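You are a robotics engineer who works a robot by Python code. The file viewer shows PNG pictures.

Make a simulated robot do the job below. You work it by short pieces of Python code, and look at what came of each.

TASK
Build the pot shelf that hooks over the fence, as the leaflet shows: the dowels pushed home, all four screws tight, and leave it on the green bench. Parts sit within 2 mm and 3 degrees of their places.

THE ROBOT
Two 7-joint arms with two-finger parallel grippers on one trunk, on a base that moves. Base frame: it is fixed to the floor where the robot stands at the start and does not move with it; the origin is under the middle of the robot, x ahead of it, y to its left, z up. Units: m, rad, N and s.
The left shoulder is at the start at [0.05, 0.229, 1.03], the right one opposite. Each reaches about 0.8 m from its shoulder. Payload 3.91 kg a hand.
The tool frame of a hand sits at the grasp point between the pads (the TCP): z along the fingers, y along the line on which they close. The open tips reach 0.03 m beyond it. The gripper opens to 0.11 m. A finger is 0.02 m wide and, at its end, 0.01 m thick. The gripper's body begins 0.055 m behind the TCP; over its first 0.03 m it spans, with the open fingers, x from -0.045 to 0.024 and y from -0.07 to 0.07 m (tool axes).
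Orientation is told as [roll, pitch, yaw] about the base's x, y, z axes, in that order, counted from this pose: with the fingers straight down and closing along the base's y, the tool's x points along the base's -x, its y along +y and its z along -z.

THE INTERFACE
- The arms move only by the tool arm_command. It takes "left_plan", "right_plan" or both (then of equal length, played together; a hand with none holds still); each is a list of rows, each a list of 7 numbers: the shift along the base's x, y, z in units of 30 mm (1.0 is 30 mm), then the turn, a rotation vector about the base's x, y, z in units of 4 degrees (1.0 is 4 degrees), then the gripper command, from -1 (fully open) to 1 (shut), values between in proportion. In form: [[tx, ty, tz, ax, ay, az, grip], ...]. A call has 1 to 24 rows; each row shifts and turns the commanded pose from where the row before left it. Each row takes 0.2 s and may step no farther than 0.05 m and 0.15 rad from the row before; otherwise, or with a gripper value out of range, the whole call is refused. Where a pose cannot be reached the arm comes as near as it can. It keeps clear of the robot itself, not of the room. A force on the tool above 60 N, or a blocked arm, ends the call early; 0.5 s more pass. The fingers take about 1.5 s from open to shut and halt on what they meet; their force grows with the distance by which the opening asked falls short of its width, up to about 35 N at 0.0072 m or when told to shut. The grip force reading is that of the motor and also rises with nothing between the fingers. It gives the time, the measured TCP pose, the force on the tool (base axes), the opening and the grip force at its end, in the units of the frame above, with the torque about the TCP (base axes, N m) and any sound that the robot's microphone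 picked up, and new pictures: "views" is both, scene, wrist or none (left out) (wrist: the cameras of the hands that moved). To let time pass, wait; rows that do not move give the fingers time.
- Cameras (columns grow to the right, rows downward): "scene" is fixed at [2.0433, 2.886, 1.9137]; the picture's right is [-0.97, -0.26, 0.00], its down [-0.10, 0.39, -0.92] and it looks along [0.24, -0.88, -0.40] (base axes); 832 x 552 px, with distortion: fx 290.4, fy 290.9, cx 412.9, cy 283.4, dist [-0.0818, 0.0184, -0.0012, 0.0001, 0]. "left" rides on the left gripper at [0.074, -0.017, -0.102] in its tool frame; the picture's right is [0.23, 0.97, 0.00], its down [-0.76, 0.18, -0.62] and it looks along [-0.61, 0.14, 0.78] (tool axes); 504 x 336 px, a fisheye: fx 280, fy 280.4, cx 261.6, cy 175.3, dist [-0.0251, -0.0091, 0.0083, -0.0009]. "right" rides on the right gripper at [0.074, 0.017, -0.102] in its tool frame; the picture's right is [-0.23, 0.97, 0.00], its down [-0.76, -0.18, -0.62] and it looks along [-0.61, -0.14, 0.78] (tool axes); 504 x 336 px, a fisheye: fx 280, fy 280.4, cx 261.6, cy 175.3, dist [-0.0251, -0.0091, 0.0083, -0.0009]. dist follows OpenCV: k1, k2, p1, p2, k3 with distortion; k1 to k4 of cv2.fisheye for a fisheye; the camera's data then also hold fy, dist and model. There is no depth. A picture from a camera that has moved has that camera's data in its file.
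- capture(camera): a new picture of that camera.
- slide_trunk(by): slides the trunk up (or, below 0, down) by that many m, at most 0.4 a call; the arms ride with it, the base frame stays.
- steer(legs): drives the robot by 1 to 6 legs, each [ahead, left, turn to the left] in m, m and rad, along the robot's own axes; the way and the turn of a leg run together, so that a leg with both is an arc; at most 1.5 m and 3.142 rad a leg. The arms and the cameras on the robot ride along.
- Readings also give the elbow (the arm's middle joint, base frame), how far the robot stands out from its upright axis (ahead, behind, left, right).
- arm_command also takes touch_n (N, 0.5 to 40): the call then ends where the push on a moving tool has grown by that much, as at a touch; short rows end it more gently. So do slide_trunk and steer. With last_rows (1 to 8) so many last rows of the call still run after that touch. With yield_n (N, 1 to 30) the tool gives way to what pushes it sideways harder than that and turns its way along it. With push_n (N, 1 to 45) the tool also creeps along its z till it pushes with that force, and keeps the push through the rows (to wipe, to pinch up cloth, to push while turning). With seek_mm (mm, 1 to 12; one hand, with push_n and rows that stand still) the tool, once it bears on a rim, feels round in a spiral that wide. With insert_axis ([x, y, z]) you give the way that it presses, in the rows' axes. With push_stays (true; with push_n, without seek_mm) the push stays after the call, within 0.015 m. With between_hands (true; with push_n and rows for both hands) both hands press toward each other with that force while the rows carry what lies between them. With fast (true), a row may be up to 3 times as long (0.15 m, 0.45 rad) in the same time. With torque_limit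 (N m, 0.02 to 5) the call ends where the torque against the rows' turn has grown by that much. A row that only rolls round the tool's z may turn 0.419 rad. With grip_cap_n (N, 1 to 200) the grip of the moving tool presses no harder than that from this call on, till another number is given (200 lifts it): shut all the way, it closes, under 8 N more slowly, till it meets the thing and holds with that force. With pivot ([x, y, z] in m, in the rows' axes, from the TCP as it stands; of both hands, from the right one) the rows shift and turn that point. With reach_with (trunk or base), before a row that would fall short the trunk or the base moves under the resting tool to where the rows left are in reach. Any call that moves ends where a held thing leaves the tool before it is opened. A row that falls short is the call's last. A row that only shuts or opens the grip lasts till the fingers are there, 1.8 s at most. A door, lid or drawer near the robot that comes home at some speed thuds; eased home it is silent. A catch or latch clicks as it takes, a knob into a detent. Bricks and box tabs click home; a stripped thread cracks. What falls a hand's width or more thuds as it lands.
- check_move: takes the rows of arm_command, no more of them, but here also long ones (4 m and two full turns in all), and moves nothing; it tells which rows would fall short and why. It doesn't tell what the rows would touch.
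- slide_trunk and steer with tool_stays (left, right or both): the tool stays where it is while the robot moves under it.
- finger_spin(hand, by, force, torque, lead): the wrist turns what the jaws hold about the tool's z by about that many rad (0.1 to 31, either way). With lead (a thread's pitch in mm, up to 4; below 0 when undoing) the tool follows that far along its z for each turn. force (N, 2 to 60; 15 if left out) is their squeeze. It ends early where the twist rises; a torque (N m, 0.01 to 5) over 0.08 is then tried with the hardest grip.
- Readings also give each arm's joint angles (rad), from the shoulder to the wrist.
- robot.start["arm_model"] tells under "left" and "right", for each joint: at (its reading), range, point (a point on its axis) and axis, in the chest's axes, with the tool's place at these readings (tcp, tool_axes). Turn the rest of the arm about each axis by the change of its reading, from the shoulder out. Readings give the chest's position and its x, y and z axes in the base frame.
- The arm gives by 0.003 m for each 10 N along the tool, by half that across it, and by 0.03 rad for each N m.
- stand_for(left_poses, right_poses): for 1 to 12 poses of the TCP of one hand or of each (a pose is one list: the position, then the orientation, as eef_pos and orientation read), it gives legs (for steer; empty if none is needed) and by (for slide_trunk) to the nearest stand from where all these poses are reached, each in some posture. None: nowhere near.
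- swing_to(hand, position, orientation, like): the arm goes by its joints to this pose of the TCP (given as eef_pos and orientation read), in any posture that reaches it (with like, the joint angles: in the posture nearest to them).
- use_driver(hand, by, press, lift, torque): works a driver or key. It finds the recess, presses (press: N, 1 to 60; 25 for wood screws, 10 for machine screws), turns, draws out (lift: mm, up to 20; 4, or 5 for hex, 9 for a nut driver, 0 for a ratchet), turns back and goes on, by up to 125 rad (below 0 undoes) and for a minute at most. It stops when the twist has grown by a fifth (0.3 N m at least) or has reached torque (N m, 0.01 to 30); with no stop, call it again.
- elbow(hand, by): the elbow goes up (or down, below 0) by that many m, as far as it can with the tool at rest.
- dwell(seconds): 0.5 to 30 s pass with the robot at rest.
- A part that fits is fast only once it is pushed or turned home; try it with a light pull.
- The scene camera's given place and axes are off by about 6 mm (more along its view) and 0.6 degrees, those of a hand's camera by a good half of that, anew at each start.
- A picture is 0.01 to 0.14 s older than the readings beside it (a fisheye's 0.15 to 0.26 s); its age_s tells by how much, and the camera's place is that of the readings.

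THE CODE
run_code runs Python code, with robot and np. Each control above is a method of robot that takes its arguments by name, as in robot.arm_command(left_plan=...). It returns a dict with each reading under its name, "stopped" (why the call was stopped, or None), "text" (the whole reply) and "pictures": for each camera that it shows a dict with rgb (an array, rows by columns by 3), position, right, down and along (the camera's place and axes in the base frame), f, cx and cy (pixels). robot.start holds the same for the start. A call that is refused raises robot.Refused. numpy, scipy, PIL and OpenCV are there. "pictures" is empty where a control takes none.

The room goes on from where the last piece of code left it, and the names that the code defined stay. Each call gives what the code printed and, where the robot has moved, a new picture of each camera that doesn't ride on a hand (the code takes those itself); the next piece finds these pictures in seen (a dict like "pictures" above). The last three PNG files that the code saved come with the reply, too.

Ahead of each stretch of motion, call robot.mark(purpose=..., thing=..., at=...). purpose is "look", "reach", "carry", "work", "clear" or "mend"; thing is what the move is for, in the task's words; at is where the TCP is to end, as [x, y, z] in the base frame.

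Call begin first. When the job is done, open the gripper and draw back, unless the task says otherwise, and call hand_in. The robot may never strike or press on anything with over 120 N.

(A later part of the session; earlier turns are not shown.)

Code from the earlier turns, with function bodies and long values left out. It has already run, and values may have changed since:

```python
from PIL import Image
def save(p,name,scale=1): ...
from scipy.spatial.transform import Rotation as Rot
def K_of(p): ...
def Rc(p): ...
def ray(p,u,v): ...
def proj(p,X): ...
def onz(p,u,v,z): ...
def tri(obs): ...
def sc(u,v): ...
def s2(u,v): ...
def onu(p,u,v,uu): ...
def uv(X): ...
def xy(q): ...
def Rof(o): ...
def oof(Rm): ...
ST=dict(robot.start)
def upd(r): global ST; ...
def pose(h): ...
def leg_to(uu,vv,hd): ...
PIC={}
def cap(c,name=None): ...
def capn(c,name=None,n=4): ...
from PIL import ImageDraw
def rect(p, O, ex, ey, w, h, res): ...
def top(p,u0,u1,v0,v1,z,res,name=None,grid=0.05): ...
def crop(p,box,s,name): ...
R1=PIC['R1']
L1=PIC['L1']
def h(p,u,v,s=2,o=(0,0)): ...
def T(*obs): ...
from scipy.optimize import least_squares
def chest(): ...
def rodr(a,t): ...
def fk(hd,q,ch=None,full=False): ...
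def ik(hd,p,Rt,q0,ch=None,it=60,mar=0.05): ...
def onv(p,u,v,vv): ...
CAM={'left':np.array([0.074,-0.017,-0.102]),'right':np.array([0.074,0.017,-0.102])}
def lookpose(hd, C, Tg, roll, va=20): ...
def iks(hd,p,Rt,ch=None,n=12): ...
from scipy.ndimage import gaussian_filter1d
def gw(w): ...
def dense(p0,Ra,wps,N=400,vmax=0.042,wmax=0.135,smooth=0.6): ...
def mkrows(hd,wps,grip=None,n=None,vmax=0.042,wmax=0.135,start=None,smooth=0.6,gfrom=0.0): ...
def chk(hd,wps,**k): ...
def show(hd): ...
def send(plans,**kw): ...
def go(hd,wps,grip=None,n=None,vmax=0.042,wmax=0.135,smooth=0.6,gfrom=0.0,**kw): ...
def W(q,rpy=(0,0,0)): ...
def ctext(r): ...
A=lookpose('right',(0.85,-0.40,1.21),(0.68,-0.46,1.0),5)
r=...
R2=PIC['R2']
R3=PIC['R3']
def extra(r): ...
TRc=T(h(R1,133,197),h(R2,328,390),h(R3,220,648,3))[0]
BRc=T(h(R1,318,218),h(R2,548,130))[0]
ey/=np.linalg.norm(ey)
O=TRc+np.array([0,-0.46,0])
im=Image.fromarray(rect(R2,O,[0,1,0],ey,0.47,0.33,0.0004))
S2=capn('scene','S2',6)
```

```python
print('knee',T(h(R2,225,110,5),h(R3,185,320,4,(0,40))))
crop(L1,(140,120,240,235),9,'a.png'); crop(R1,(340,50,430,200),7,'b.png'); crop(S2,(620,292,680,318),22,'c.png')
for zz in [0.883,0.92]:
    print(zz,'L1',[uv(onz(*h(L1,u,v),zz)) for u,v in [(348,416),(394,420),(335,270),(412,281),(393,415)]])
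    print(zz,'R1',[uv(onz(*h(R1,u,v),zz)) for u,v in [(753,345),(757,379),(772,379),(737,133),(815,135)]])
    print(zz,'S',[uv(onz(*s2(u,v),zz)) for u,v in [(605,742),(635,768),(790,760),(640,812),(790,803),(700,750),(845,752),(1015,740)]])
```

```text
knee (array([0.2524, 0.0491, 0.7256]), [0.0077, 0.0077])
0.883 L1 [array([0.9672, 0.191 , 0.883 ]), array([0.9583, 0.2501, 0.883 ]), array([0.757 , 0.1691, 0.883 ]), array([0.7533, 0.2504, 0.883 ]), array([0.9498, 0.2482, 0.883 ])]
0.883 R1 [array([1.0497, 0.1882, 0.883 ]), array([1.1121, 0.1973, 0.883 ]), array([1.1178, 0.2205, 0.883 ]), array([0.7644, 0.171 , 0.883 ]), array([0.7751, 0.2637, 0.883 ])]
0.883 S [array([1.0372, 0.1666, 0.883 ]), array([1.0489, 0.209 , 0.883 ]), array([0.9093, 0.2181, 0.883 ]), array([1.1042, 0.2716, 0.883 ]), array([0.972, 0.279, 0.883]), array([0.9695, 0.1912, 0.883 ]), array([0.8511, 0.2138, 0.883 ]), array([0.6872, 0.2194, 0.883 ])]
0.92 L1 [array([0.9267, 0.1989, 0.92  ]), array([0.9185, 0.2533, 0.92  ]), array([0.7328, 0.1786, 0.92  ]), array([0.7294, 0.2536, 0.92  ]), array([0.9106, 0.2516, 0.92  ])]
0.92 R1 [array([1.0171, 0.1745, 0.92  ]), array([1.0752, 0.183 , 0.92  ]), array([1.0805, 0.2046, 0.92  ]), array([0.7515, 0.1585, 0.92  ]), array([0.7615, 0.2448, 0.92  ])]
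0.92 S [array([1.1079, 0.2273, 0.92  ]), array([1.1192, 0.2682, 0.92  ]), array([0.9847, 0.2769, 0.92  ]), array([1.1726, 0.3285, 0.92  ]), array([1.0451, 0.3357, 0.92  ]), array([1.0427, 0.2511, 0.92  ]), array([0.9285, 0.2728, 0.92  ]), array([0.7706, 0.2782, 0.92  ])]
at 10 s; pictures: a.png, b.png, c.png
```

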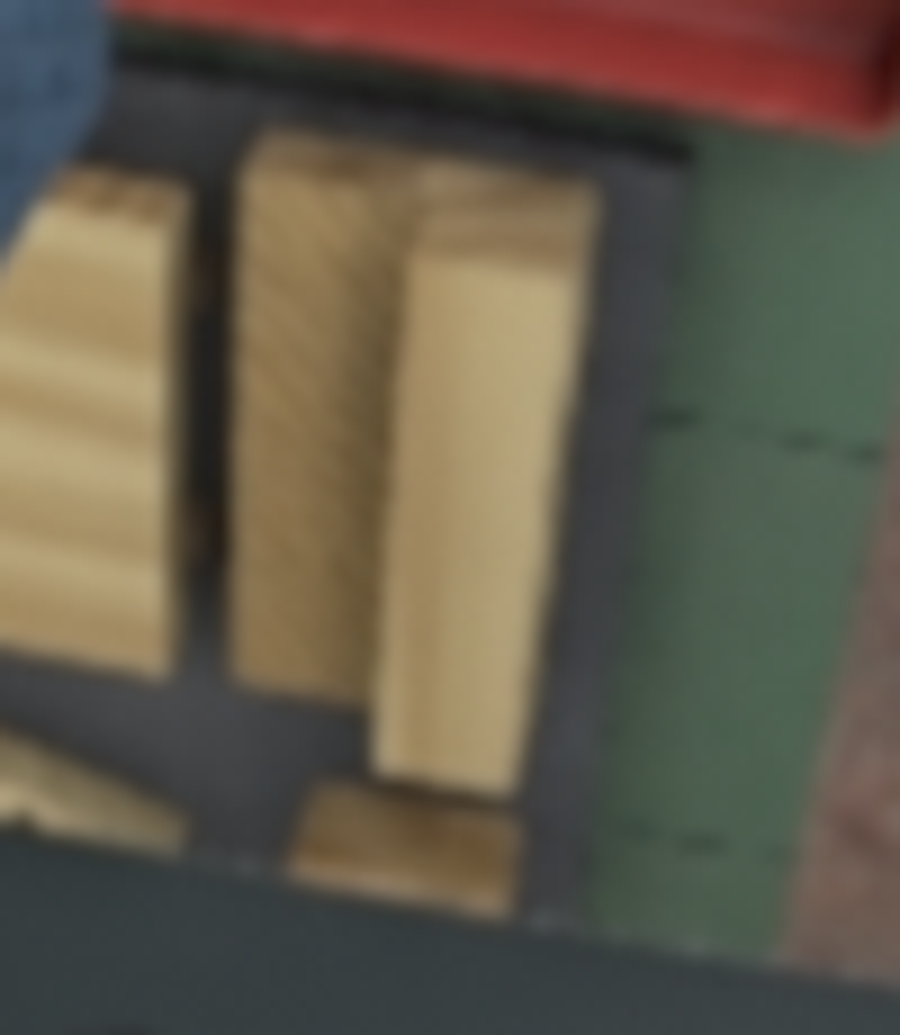

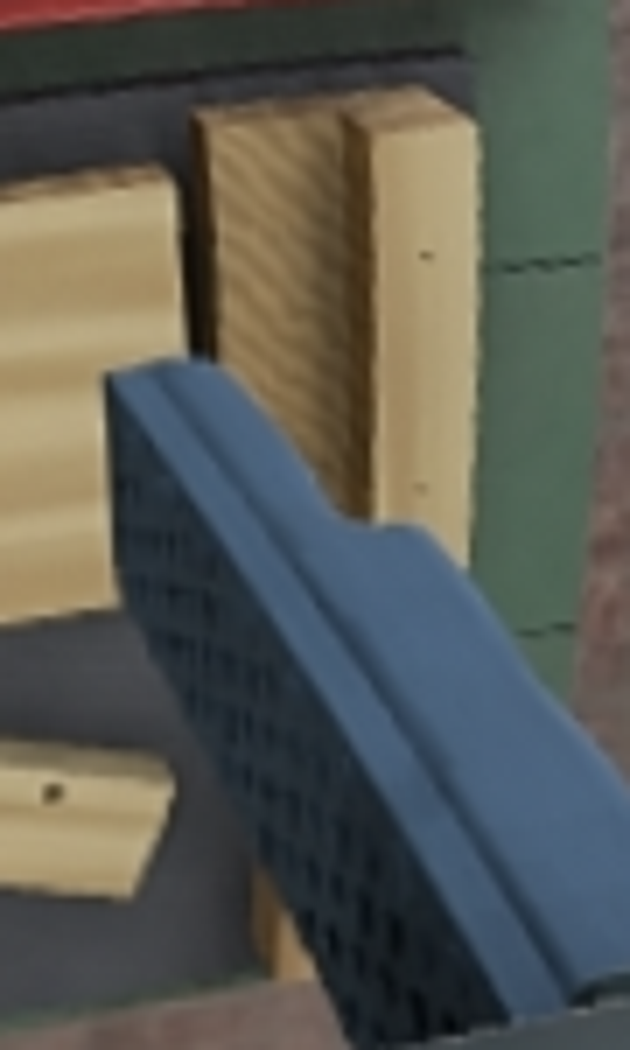

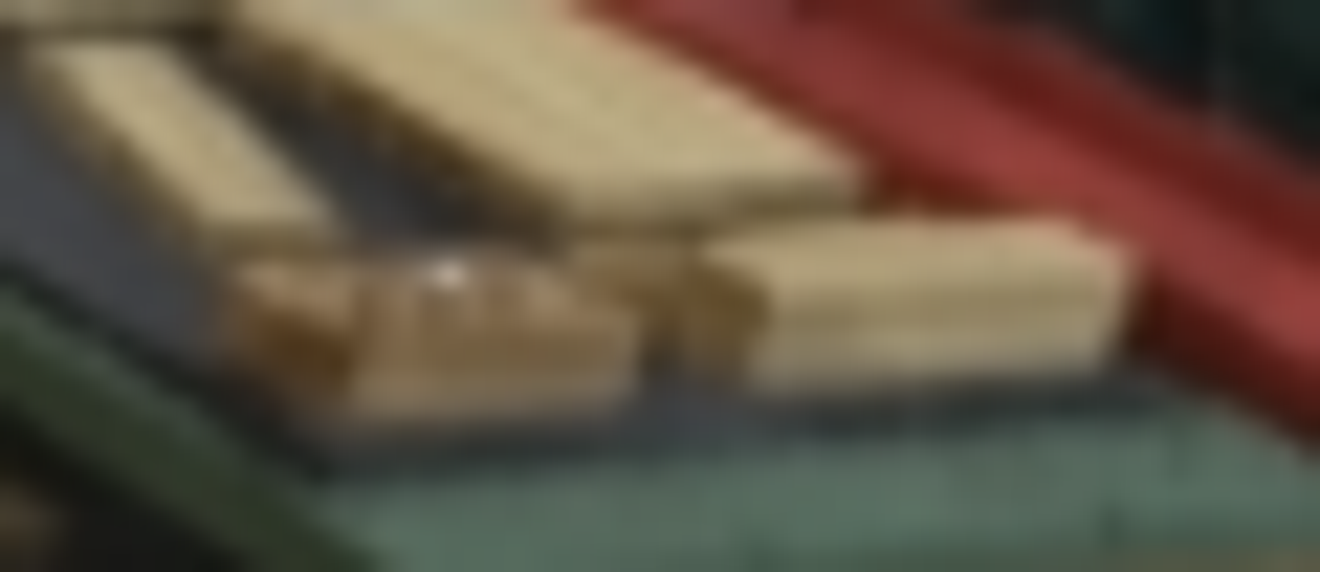

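```python
w1=W((0.80,-0.30,1.20),(0,-8,-120)); w2=W((0.86,-0.13,1.10),(8,0,-70))
for wp in [[w1,w2]]:
    print(ctext(chk('right',wp)))
def cam_at(hd,w):
    p=dict(PIC['R3' if hd=='right' else 'L1']); t,Rt=p['tcp']
    Rr=Rt.T@Rc(p); p['position']=w[0]+w[1]@CAM[hd]; Rn=w[1]@Rr
    p['right'],p['down'],p['along']=Rn.T; return p
bb=[(0.85,-0.04,.915),(0.85,-0.2,.915),(1.05,-0.04,.915),(1.05,-0.2,.915)]
print(proj(cam_at('right',w2),xy(bb)))
print(uv(w2[0]-0.19*w2[1][:,2]))
```

```text
every row is in reach
[[236.4306 -17.978 ]
 [223.9039 125.3751]
 [408.242   19.5205]
 [376.5868 134.9557]]
[ 0.8352 -0.139   1.2882]
at 10 s; pictures: scene
```

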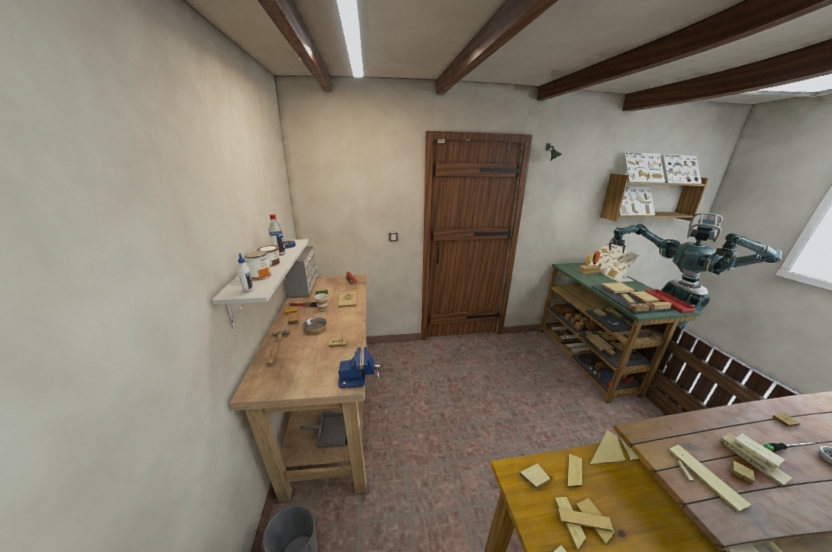

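```python
w1=W((0.80,-0.30,1.20),(0,-8,-120)); w2=W((0.86,-0.11,1.11),(10,0,-70)); w3=W((0.85,0.0,1.10),(4,-20,28))
r=chk('right',[w1,w2,w3]); print(ctext(r))
robot.mark(purpose='look',thing='the parts of the pot shelf',at=list(w3[0]))
r=go('right',[w1,w2])
save(capn('right','R4',6),'a.png',3)
c=chk('right',[w3]); print(ctext(c))
if not r['stopped'] and 'every row' in c['text']:
    r=go('right',[w3])
    save(capn('right','R5',6),'b.png',3)
```

```text
every row is in reach
right uvz [ 0.8608 -0.109   1.1113] rpy(b) [  9.85   0.17 -70.04] w 0.1099 gf 0.1 F [-0.4 -0.3  0.9] M [ 0.01 -0.    0.  ] elbow [ 0.583 -0.291  1.279] q [ 1.91  0.02 -1.93  0.72 -1.14  1.44 -1.25]
  err mm [0.8 1.  1.3] deg [ 0.11  0.2  -0.04]
every row is in reach
right uvz [ 0.851  -0.0011  1.0973] rpy(b) [  4.13 -19.65  27.99] w 0.1099 gf 0.0 F [ 0.1  1.2 -0.5] M [-0.03  0.01 -0.01] elbow [ 0.587 -0.252  1.254] q [ 1.84 -0.11 -1.78  0.74 -1.26  1.26 -2.8 ]
  err mm [ 1.  -1.1 -2.7] deg [-0.06  0.36  0.04]
at 17 s; pictures: scene, a.png, b.png
```

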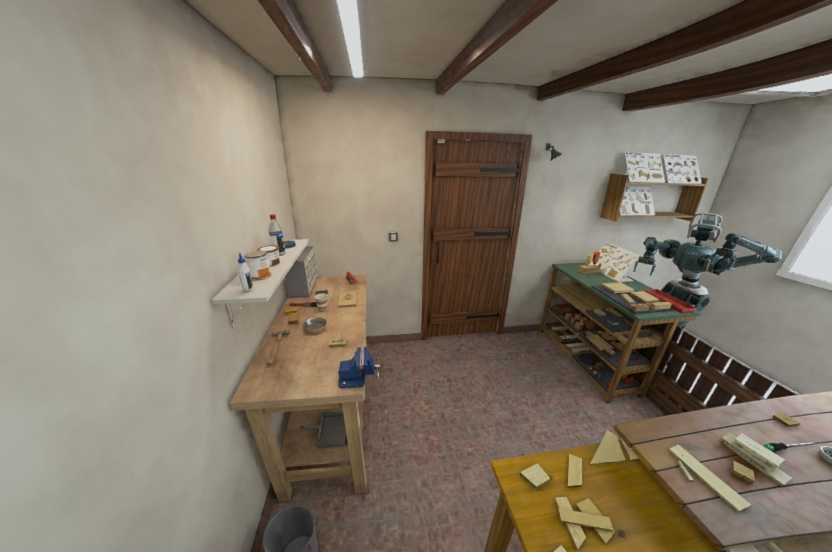

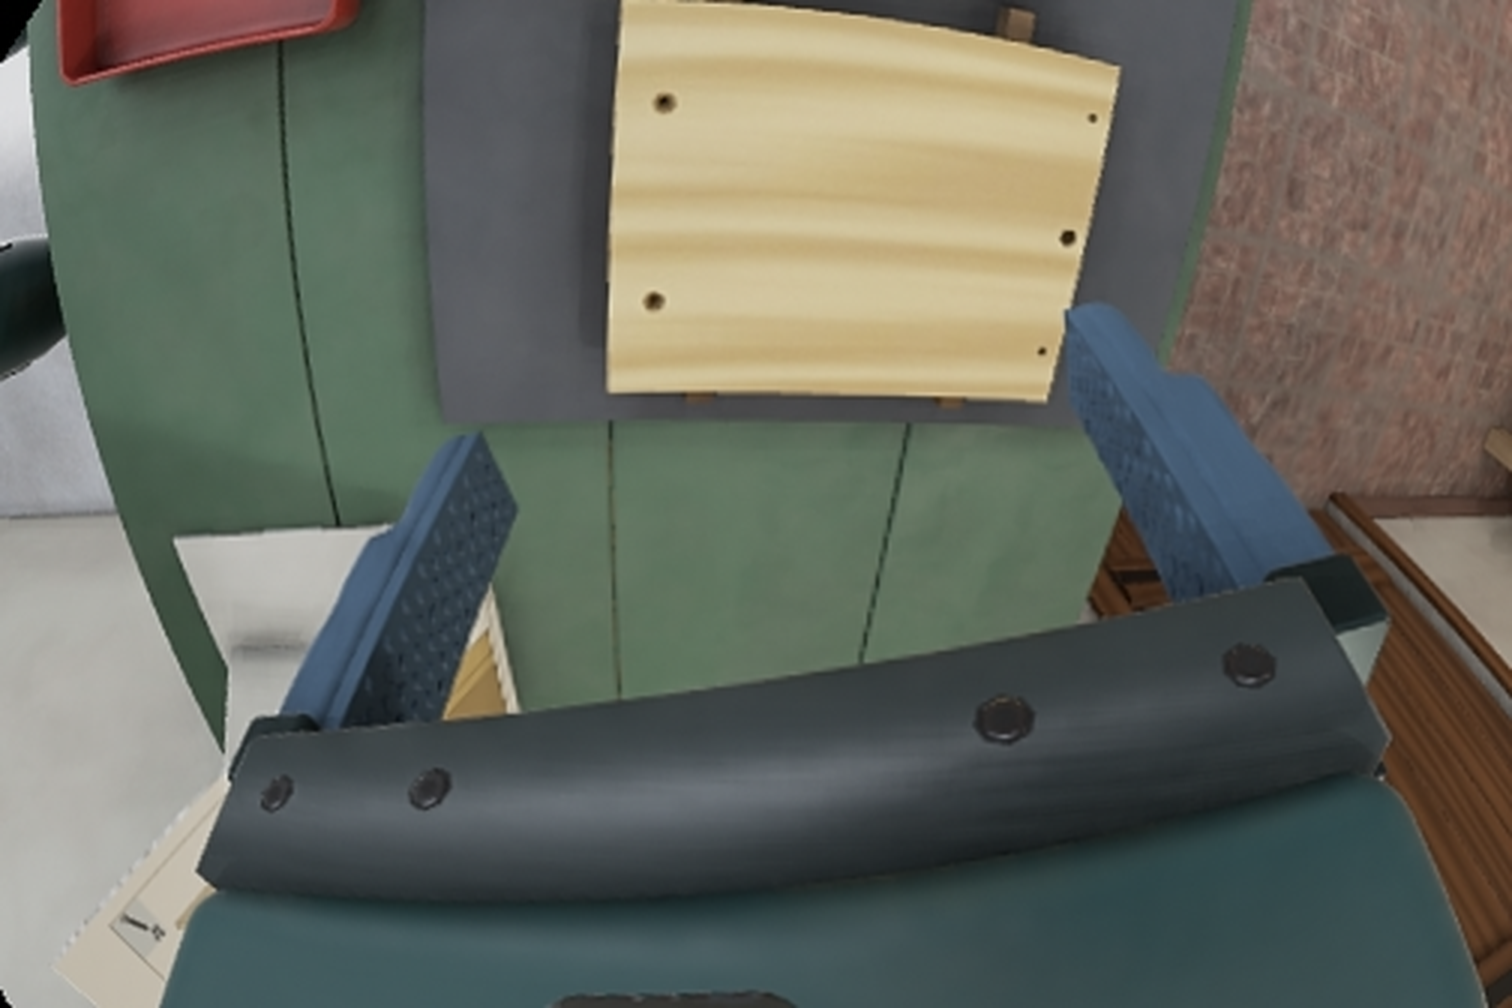

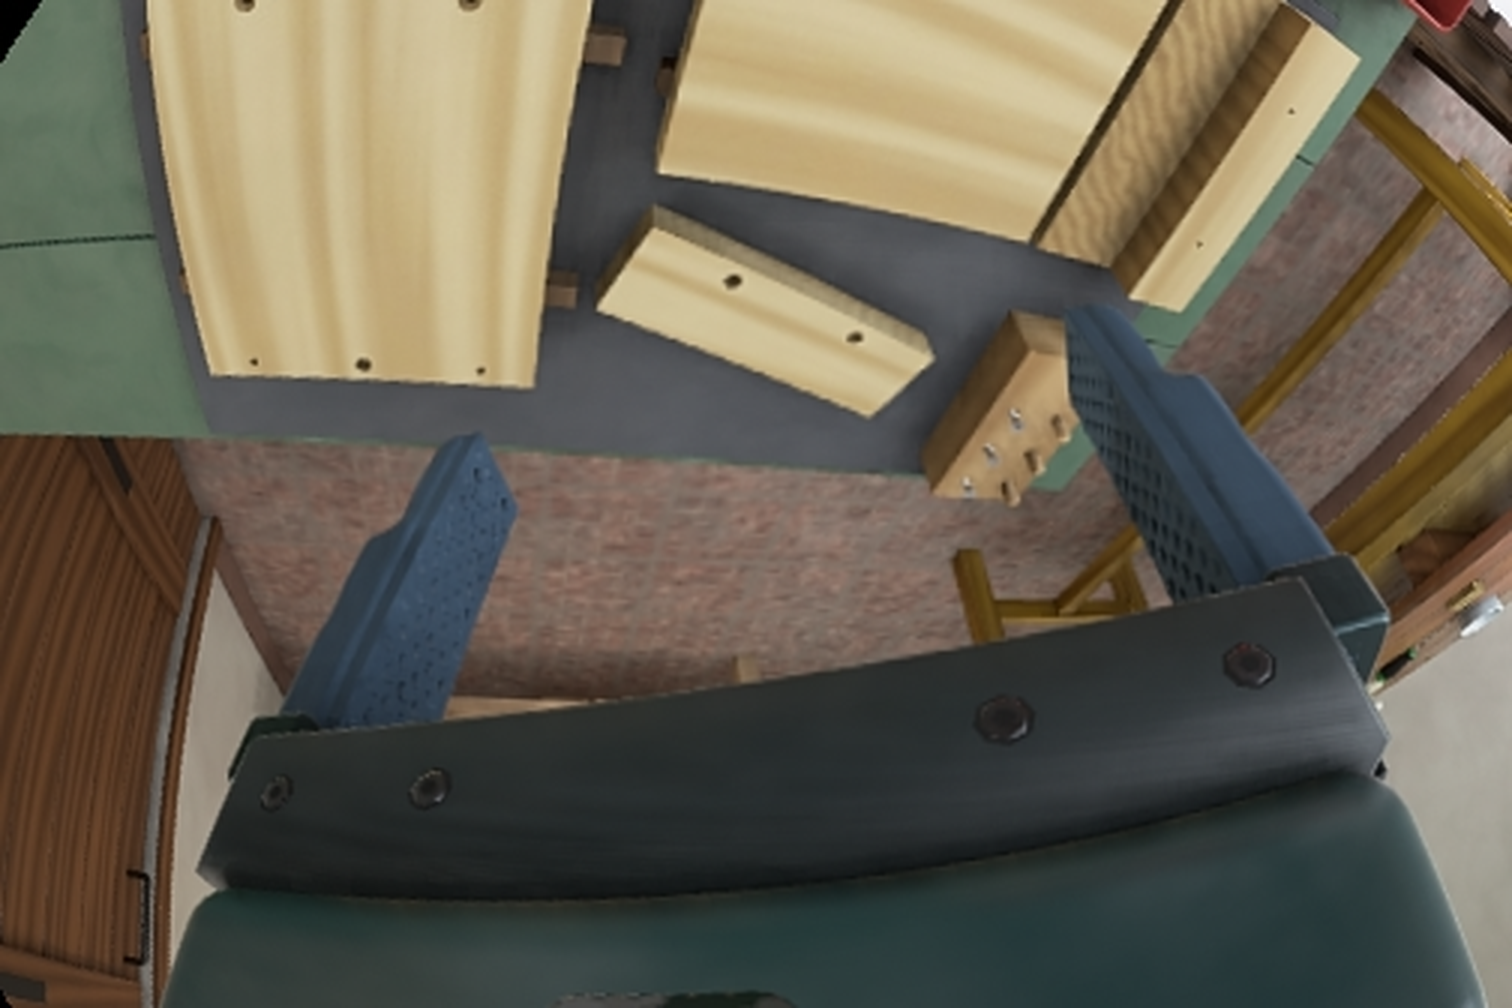

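```python
from scipy.ndimage import map_coordinates, gaussian_filter
R4=PIC['R4'];R5=PIC['R5']
def gray(p): return p['rgb'].astype(float).mean(2)
def blob(p,u,v,r=4,dark=True,it=4):
    g=gray(p)
    for k in range(it):
        iu,iv=int(round(u)),int(round(v)); R_=int(np.ceil(r))+2
        ys,xs=np.mgrid[iv-R_:iv+R_+1,iu-R_:iu+R_+1]; ok=(ys>=0)&(ys<g.shape[0])&(xs>=0)&(xs<g.shape[1])
        w=g[np.clip(ys,0,g.shape[0]-1),np.clip(xs,0,g.shape[1]-1)]; d=np.hypot(xs-u,ys-v)
        bg=np.median(w[(d>r)&(d<=r+1.5)&ok]); a=(bg-w) if dark else (w-bg)
        a=np.clip(a-0.15*a[d<=r].max(),0,None)*(d<=r)*ok
        a=np.minimum(a,0.55*a.max())
        u,v=(a*xs).sum()/a.sum(),(a*ys).sum()/a.sum()
    return float(u),float(v)
def zoom(p,box,s,name=None,pts=None,lines=None,tick=10):
    x0,y0,x1,y1=box
    im=Image.fromarray(p['rgb']).crop(box).resize(((x1-x0)*s,(y1-y0)*s),Image.BICUBIC); d=ImageDraw.Draw(im)
    f=lambda u,v:((u-x0+.5)*s,(v-y0+.5)*s)
    if tick:
        for u in range(-(-x0//tick)*tick,x1,tick):
            x,_=f(u,0); d.line([(x,0),(x,8)],fill=(0,255,255)); d.text((x-8,9),str(u),fill=(0,255,255))
        for v in range(-(-y0//tick)*tick,y1,tick):
            _,y=f(0,v); d.line([(0,y),(8,y)],fill=(0,255,255)); d.text((10,y-5),str(v),fill=(0,255,255))
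    for q in (pts if pts is not None else []):
        x,y=f(*q[:2]); d.line([(x-4,y),(x+4,y)],fill=(255,0,255)); d.line([(x,y-4),(x,y+4)],fill=(255,0,255))
    for l in (lines or []):
        d.line([f(*q) for q in l],fill=(0,255,0),width=1)
    if name: im.save(name)
    return im
def b3(p,u,v,r=4,s=3): return blob(p,(u+.5)/s-.5,(v+.5)/s-.5,r)
OB={}
def ob(n,pic,q): OB.setdefault(n,{})[pic]=tuple(q)
ob('bk_t1','R4',b3(R4,665,103,5));ob('bk_t2','R4',b3(R4,654,301,5));ob('bk_d','R4',b3(R4,1068,237,3.5));ob('bk_s1','R4',b3(R4,1092,118,2.5));ob('bk_s2','R4',b3(R4,1042,351,2.2))
ob('bk_d','R5',b3(R5,363,364,3.2));ob('bk_s1','R5',b3(R5,481,370,2.5));ob('bk_s2','R5',b3(R5,254,361,2.5))
ob('lip1','R5',b3(R5,733,281,4));ob('lip2','R5',b3(R5,854,337,4));ob('hk1','R5',b3(R5,1291,111,2.2));ob('hk2','R5',b3(R5,1199,244,2.2))
ob('bk_t1','R1',b3(R1,519,258,3,2));ob('bk_t2','R1',b3(R1,446,272,3,2));ob('bk_d','R1',b3(R1,519,384,2.2,2));ob('lip1','R1',b3(R1,640,321,2.5,2));ob('lip2','R1',b3(R1,696,327,2.5,2))
ob('hk1','R1',b3(R1,801,173,2,2));ob('hk2','R1',b3(R1,800,240,2,2))
for n,o in OB.items():
    if len(o)>1: print(n,T(*[(PIC[k],*q) for k,q in o.items()]))
zoom(R5,(295,90,375,175),12,'a.png')
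zoom(R5,(170,0,320,150),7,'b.png')
zoom(R1,(180,55,420,210),6,'c.png',pts=[o['R1'] for o in OB.values() if 'R1' in o])
```

```text
bk_t1 (array([ 0.8466, -0.0748,  0.9192]), [0.0014, 0.0014])
bk_t2 (array([ 0.8482, -0.1525,  0.915 ]), [0.0025, 0.0025])
bk_d (array([ 1.0107, -0.1114,  0.9186]), [0.0027, 0.0015, 0.0038])
bk_s1 (array([ 1.0083, -0.0584,  0.9193]), [0.0011, 0.0011])
bk_s2 (array([ 1.0125, -0.1629,  0.9148]), [0.001, 0.001])
lip1 (array([0.9657, 0.0406, 0.8994]), [0.001, 0.001])
lip2 (array([0.9928, 0.1065, 0.8942]), [0.0008, 0.0008])
hk1 (array([0.8049, 0.2321, 0.9132]), [0.0003, 0.0003])
hk2 (array([0.8819, 0.2283, 0.9171]), [0.0, 0.0])
at 17 s; pictures: a.png, b.png, c.png
```

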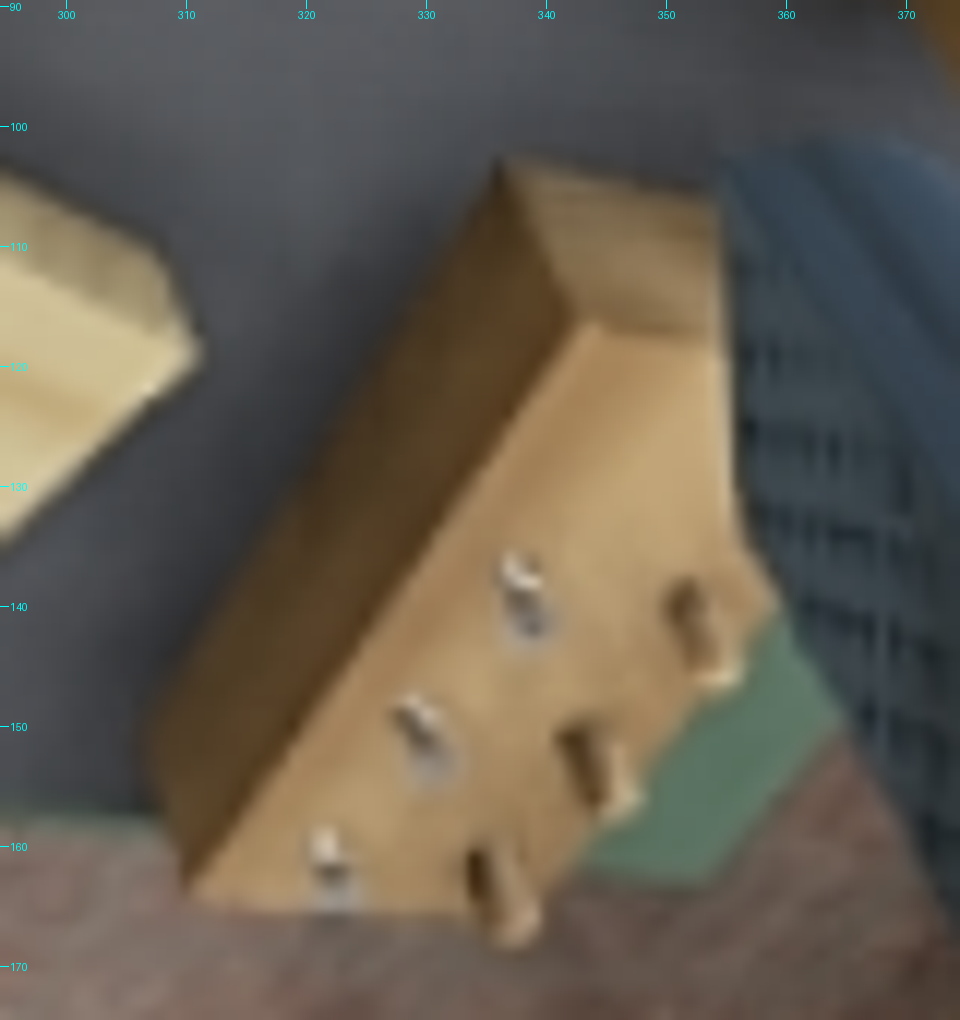

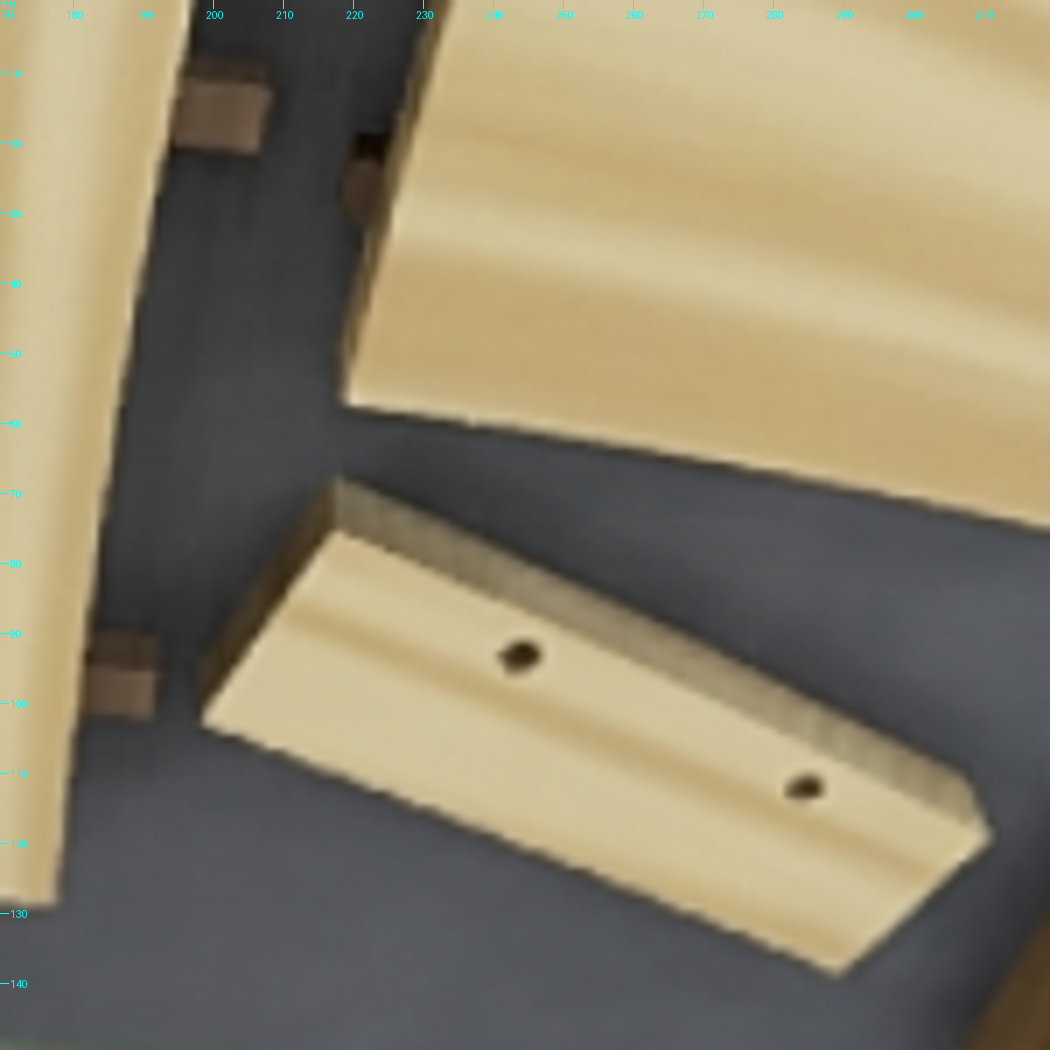

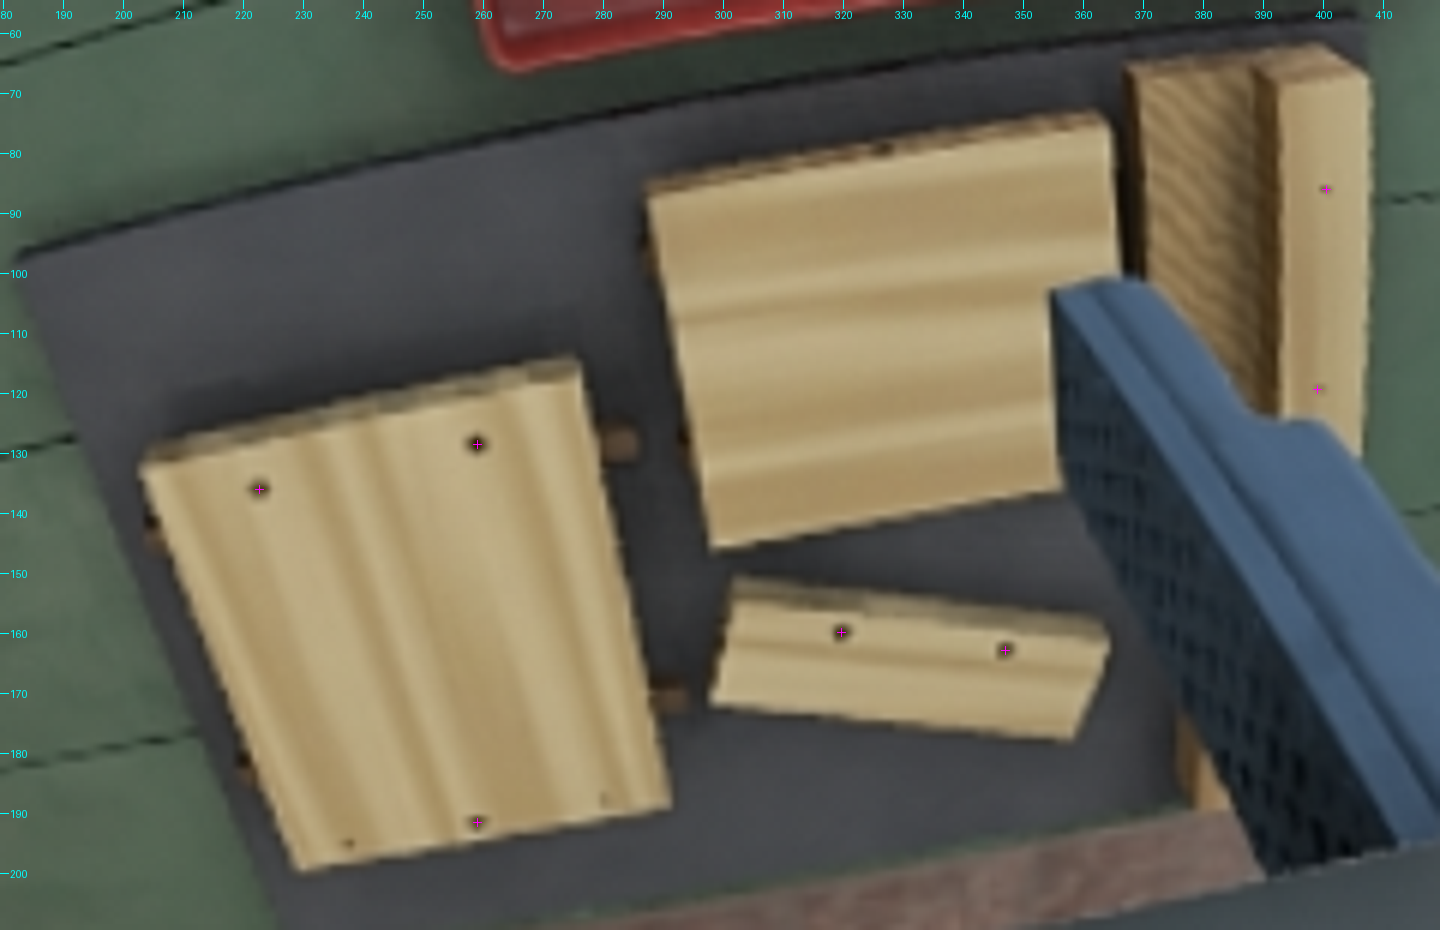

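```python
# nominal camera axes in the tool frame, from the given data
NOM={}
for hd,k in [('right','R3'),('left','L1')]:
    t,Rt=PIC[k]['tcp']; NOM[hd]=(Rt.T@(PIC[k]['position']-t),Rt.T@Rc(PIC[k]))
for k in ['R1','R2','R3','R4','R5']:
    t,Rt=PIC[k]['tcp']; print(k,Rt.T@(PIC[k]['position']-t),np.degrees(Rot.from_matrix(Rt.T@Rc(PIC[k])@NOM['right'][1].T).as_rotvec()))
```

```text
R1 [ 0.0748  0.0162 -0.1023] [-0.0394 -0.2232  0.0358]
R2 [ 0.0744  0.0164 -0.1032] [-0.0264 -0.1771  0.1378]
R3 [ 0.073   0.0187 -0.1001] [0. 0. 0.]
R4 [ 0.074   0.0177 -0.1024] [ 0.147  -0.0587  0.0981]
R5 [ 0.075   0.0182 -0.1007] [ 0.0149 -0.1108  0.1095]
at 17 s; pictures: none, as the robot has not moved
```

```python
def nomR(s):
    a=np.arcsin(0.2268); e=np.arccos(0.7827)
    al=np.array([-np.sin(e)*np.cos(a),s*np.sin(e)*np.sin(a),np.cos(e)]); rt=np.array([s*np.sin(a),np.cos(a),0]); return np.array([rt,np.cross(al,rt),al]).T
NOM={'right':(np.array([0.074,0.0172,-0.102]),nomR(-1)),'left':(np.array([0.074,-0.0172,-0.102]),nomR(1))}
HE={'right':np.zeros(6),'left':np.zeros(6)}   # mounting error: shift (tool axes), turn (tool axes)
def tcp_from_cam(p):
    c,Rn=NOM[p['cam']]; Rt=Rc(p)@Rn.T; return np.array(p['position'])-Rt@c,Rt
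def tcp_avg(p,w=0.5):
    t1,R1_=tcp_from_cam(p); t2,R2_=p['tcp']
    return t1*(1-w)+t2*w,Rot.from_rotvec(w*Rot.from_matrix(R2_@R1_.T).as_rotvec()).as_matrix()@R1_
def cal(p,he=None,dn=None,w=0.5,tcp=None):
    he=HE[p['cam']] if he is None else he
    t,Rt=tcp or tcp_avg(p,w)
    if dn is not None: t=t+dn[:3]; Rt=Rot.from_rotvec(dn[3:]).as_matrix()@Rt
    c,Rn=NOM[p['cam']]; q=dict(p); q['position']=t+Rt@(c+he[:3])
    Rw=Rt@Rot.from_rotvec(he[3:]).as_matrix()@Rn; q['right'],q['down'],q['along']=Rw.T
    return q
def maskR():
    m=Image.new('L',(504,336),255); d=ImageDraw.Draw(m)
    d.polygon([(60,336),(60,290),(72,236),(90,234),(118,176),(148,141),(164,141),(176,170),(152,236),(385,197),(353,138),(352,101),(375,99),(395,121),(407,122),(445,182),(456,183),(468,210),(468,255),(504,336)],fill=0)
    d.polygon([(0,0),(22,0),(0,28)],fill=0)
    return np.array(m)>0
MASK={'right':maskR()}
def edgepts(p,A,Bp,sr=3.0,n=14,mask=None,thr=6,sign=0,m0=0.1):
    # p: calibrated picture; A,Bp ends (bench frame). gives t, pixel, normal
    ts=np.linspace(m0,1-m0,n); X=np.array(A)[None]*(1-ts[:,None])+np.array(Bp)[None]*ts[:,None]
    dX=(np.array(Bp)-np.array(A))*1e-3
    q=proj(p,xy(X)); tg=proj(p,xy(X+dX))-q; tg/=np.linalg.norm(tg,axis=1)[:,None]; nr=np.stack([-tg[:,1],tg[:,0]],1)
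    s=np.arange(-sr-1.5,sr+1.51,0.25); out=[]; img=p['rgb'].astype(float)
    for i in range(n):
        pts=q[i][None,None]+s[:,None,None]*nr[i]+np.array([-1.5,-.75,0,.75,1.5])[None,:,None]*tg[i]
        if pts[...,0].min()<0 or pts[...,1].min()<0 or pts[...,0].max()>img.shape[1]-1 or pts[...,1].max()>img.shape[0]-1: continue
        if mask is not None and not mask[pts[...,1].round().astype(int),pts[...,0].round().astype(int)].all(): continue
        pr=np.stack([map_coordinates(img[...,c],[pts[...,1],pts[...,0]],order=1).mean(1) for c in range(3)],1)
        g=gaussian_filter1d(pr,2.5,axis=0,order=1,mode='nearest')*4
        mg=np.linalg.norm(g,axis=1)/1.732
        if sign: mg=mg*(np.sign(g.sum(1))==sign)
        k=6+np.argmax(mg[6:-6])
        if mg[k]<thr or mg[k]<mg[k-1] or mg[k]<mg[k+1]: continue
        off=0.5*(mg[k-1]-mg[k+1])/(mg[k-1]-2*mg[k]+mg[k+1]-1e-9)
        out.append((ts[i],q[i]+(s[k]+off*0.25)*nr[i],nr[i]))
    return out
def rz(a): return np.array([[np.cos(a),-np.sin(a),0],[np.sin(a),np.cos(a),0],[0,0,1]])
PR=dict(zm=0.883,bu=0.924,bv=-0.112,bz=0.917,by=0.0,bH=0.19,Wd=0.152,t=0.018,su=0.84,sv=0.075,sz=0.917,sy=0.0,sD=0.133,
        lu=0.993,lv=0.067,lz=0.899,ly=-0.39,lW=0.05,hu=0.843,hv=0.231,hz=0.917,hy=-0.03,hS=0.036,hP=0.08,ht=0.016,
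        th=0.039,ty=0.018,sh=0.052,sy0=0.009,lh=0.036,lo=0.016,ku=1.03,kv=0.215,kz=0.917,ky=0.0,kL=0.13,kW=0.06)
def model(P):
    E={};Q={}
    def box(n,c,yaw,a,b,zb):
        f=lambda x,y,z: np.array([c[0],c[1],0])+rz(yaw)@np.array([x,y,0])+np.array([0,0,z])
        for nm,zz in [('T',c[2]),('B',zb)]:
            E[n+nm+'n']=(f(-a/2,-b/2,zz),f(-a/2,b/2,zz)); E[n+nm+'f']=(f(a/2,-b/2,zz),f(a/2,b/2,zz))
            E[n+nm+'r']=(f(-a/2,-b/2,zz),f(a/2,-b/2,zz)); E[n+nm+'l']=(f(-a/2,b/2,zz),f(a/2,b/2,zz))
        return f
    f=box('b',(P['bu'],P['bv'],P['bz']),P['by'],P['bH'],P['Wd'],P['bz']-P['t'])
    Q['bk_t1']=f(-P['bH']/2+P['ty'],P['th'],P['bz']);Q['bk_t2']=f(-P['bH']/2+P['ty'],-P['th'],P['bz'])
    Q['bk_d']=f(P['bH']/2-P['sy0'],0,P['bz']);Q['bk_s1']=f(P['bH']/2-P['sy0'],P['sh'],P['bz']);Q['bk_s2']=f(P['bH']/2-P['sy0'],-P['sh'],P['bz'])
    f=box('s',(P['su'],P['sv'],P['sz']),P['sy'],P['sD'],P['Wd'],P['sz']-P['t'])
    f=box('l',(P['lu'],P['lv'],P['lz']),P['ly'],P['lW'],P['Wd'],P['zm'])
    Q['lip1']=f(-P['lo'],-P['lh'],P['lz']);Q['lip2']=f(-P['lo'],P['lh'],P['lz'])
    f=box('h',(P['hu'],P['hv'],P['hz']),P['hy'],P['Wd'],P['hS'],P['zm'])
    Q['hk1']=f(-P['th'],0,P['hz']);Q['hk2']=f(P['th'],0,P['hz'])
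    c=f(0,P['hS']/2-P['hP']/2,P['zm']+P['ht']); box('p',c,P['hy'],P['Wd'],P['hP'],P['zm'])
    box('k',(P['ku'],P['kv'],P['kz']),P['ky'],P['kL'],P['kW'],P['zm'])
    return E,Q
def overlay(p,E,names,box,s,name,pts=None):
    ls=[proj(p,xy(np.linspace(E[n][0],E[n][1],10))) for n in names]
    return zoom(p,box,s,name,pts=pts,lines=ls,tick=20)
XP={'matc':[0.7525,-0.223,0.8826],'stc':[0.58,-0.287,0.886],'ox':[0.8516,-0.5211,1.1004],'trc':[0.62,-0.3,1.13]}
ob('stc','R1',h(R1,640,68,5,(0,20))[1:]);ob('stc','R2',h(R2,360,202)[1:]);ob('stc','R4',h(R4,173,538,3)[1:])
ob('matc','R1',(182.2,97.8));ob('matc','R2',h(R2,515,70)[1:]);ob('matc','R4',h(R4,441,421,3)[1:])
ob('ox','R1',h(R1,308,1002,5,(0,20))[1:]);ob('ox','R3',b3(R3,1450,20,6))
ob('trc','R2',h(R2,328,390)[1:]);ob('trc','R3',h(R3,220,648,3)[1:]);ob('trc','R4',h(R4,55,968,3)[1:]);ob('trc','R1',h(R1,320,392,5,(0,20))[1:])
DN={}
def BA(EO,free,w=0.5,sn=(0.0006,0.0012)):
    pics=sorted({k for o in OB.values() for k in o}|{e[0] for e in EO}); xp=list(XP)
    def unpack(x):
        P=dict(PR); P.update(zip(free,x[:len(free)])); i=len(free)
        he=x[i:i+6]; i+=6; dn={k:x[i+6*j:i+6*j+6] for j,k in enumerate(pics)}; i+=6*len(pics)
        return P,he,dn,{k:x[i+3*j:i+3*j+3] for j,k in enumerate(xp)}
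    def res(x,det=False):
        P,he,dn,X=unpack(x); E,Q=model(P); Q.update(X); C={k:cal(PIC[k],he,dn[k],w) for k in pics}; r=[];D={}
        for n,o in OB.items():
            for k,q in o.items():
                e=(proj(C[k],xy(Q[n]))[0]-q); D[n+k]=e.round(1); r+=list(e/(0.6 if n in XP else 0.25))
        for k,n,pts in EO:
            ts=np.array([a[0] for a in pts]); Xs=E[n][0][None]*(1-ts[:,None])+E[n][1][None]*ts[:,None]
            e=((proj(C[k],xy(Xs))-np.array([a[1] for a in pts]))*np.array([a[2] for a in pts])).sum(1); D[n+k]=(round(e.mean(),2),round(e.std(),2),len(e)); r+=list(e/0.6)
        r+=list(he[:3]/0.003)+list(he[3:]/0.006)
        for k in pics: r+=list(dn[k][:3]/sn[0])+list(dn[k][3:]/sn[1])
        r+=[(P[k]-PR[k])/0.05 for k in free]
        return D if det else np.array(r)
    x0=np.r_[[PR[k] for k in free],HE['right'],np.concatenate([DN.get(k,np.zeros(6)) for k in pics]),np.concatenate([XP[k] for k in xp])]
    s=least_squares(res,x0,loss='soft_l1',f_scale=2,x_scale=0.001)
    P,he,dn,X=unpack(s.x); PR.update(P); HE['right']=he; DN.update(dn); XP.update(X)
    cov=np.linalg.pinv(s.jac.T@s.jac); sd=np.sqrt(np.diag(cov))
    return s.cost,res(s.x,True),dict(zip(free+['hx','hy_','hz_','rx','ry','rz'],sd))
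c,D,sd=BA([],['bu','bv','bz','by','bH','th','sh','lu','lv','lz','ly','lh','hu','hv','hz','hy'])
print(c,HE,D); print({k:round(v,4) for k,v in PR.items()}); print(XP)
E,Q=model(PR)
def C(k): return cal(PIC[k],dn=DN.get(k))
overlay(C('R1'),E,list(E),(180,55,420,210),6,'a.png'); overlay(C('R5'),E,list(E),(30,0,470,180),3,'b.png')
```

```text
75.58091248244449 {'right': array([-0.0003,  0.0011, -0.0014, -0.0038,  0.0058, -0.0005]), 'left': array([0., 0., 0., 0., 0., 0.])} {'bk_t1R4': array([ 0.1, -0.2]), 'bk_t1R1': array([-0.2, -0.2]), 'bk_t2R4': array([-0. ,  0.2]), 'bk_t2R1': array([0.2, 0. ]), 'bk_dR4': array([0. , 0.1]), 'bk_dR5': array([0.1, 0.2]), 'bk_dR1': array([ 0.3, -0.3]), 'bk_s1R4': array([-0. ,  0.1]), 'bk_s1R5': array([ 0. , -0.3]), 'bk_s2R4': array([-0.1,  0.1]), 'bk_s2R5': array([0.1, 0.2]), 'lip1R5': array([-0.1, -0. ]), 'lip1R1': array([ 0.1, -0.1]), 'lip2R5': array([0., 0.]), 'lip2R1': array([-0.1,  0. ]), 'hk1R5': array([0.2, 0. ]), 'hk1R1': array([-0.2,  0.3]), 'hk2R5': array([-0.1, -0.2]), 'hk2R1': array([ 0.3, -0. ]), 'stcR1': array([-0.2,  0.1]), 'stcR2': array([1.2, 0.1]), 'stcR4': array([-1.1, -0.4]), 'matcR1': array([-0.2,  0.3]), 'matcR2': array([-0.1,  0.2]), 'matcR4': array([-0. , -0.3]), 'oxR1': array([-1.2,  0.3]), 'oxR3': array([-0.1, -0.2]), 'trcR2': array([ -3.7, -11. ]), 'trcR3': array([ 0.5, -0.5]), 'trcR4': array([0.2, 0.5]), 'trcR1': array([-1.7,  1.6])}
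{'zm': 0.883, 'bu': np.float64(0.9295), 'bv': np.float64(-0.1131), 'bz': np.float64(0.908), 'by': np.float64(0.0119), 'bH': np.float64(0.1963), 'Wd': 0.152, 't': 0.018, 'su': 0.84, 'sv': 0.075, 'sz': 0.917, 'sy': 0.0, 'sD': 0.133, 'lu': np.float64(0.9953), 'lv': np.float64(0.072), 'lz': np.float64(0.8917), 'ly': np.float64(-0.3398), 'lW': 0.05, 'hu': np.float64(0.8413), 'hv': np.float64(0.2341), 'hz': np.float64(0.9141), 'hy': np.float64(-0.0109), 'hS': 0.036, 'hP': 0.08, 'ht': 0.016, 'th': np.float64(0.0393), 'ty': 0.018, 'sh': np.float64(0.0536), 'sy0': 0.009, 'lh': np.float64(0.0346), 'lo': 0.016, 'ku': 1.03, 'kv': 0.215, 'kz': 0.917, 'ky': 0.0, 'kL': 0.13, 'kW': 0.06}
{'matc': array([ 0.7541, -0.2219,  0.8764]), 'stc': array([ 0.5769, -0.2928,  0.8684]), 'ox': array([ 0.8539, -0.5283,  1.0953]), 'trc': array([ 0.6182, -0.2965,  1.1249])}
at 17 s; pictures: a.png, b.png
```

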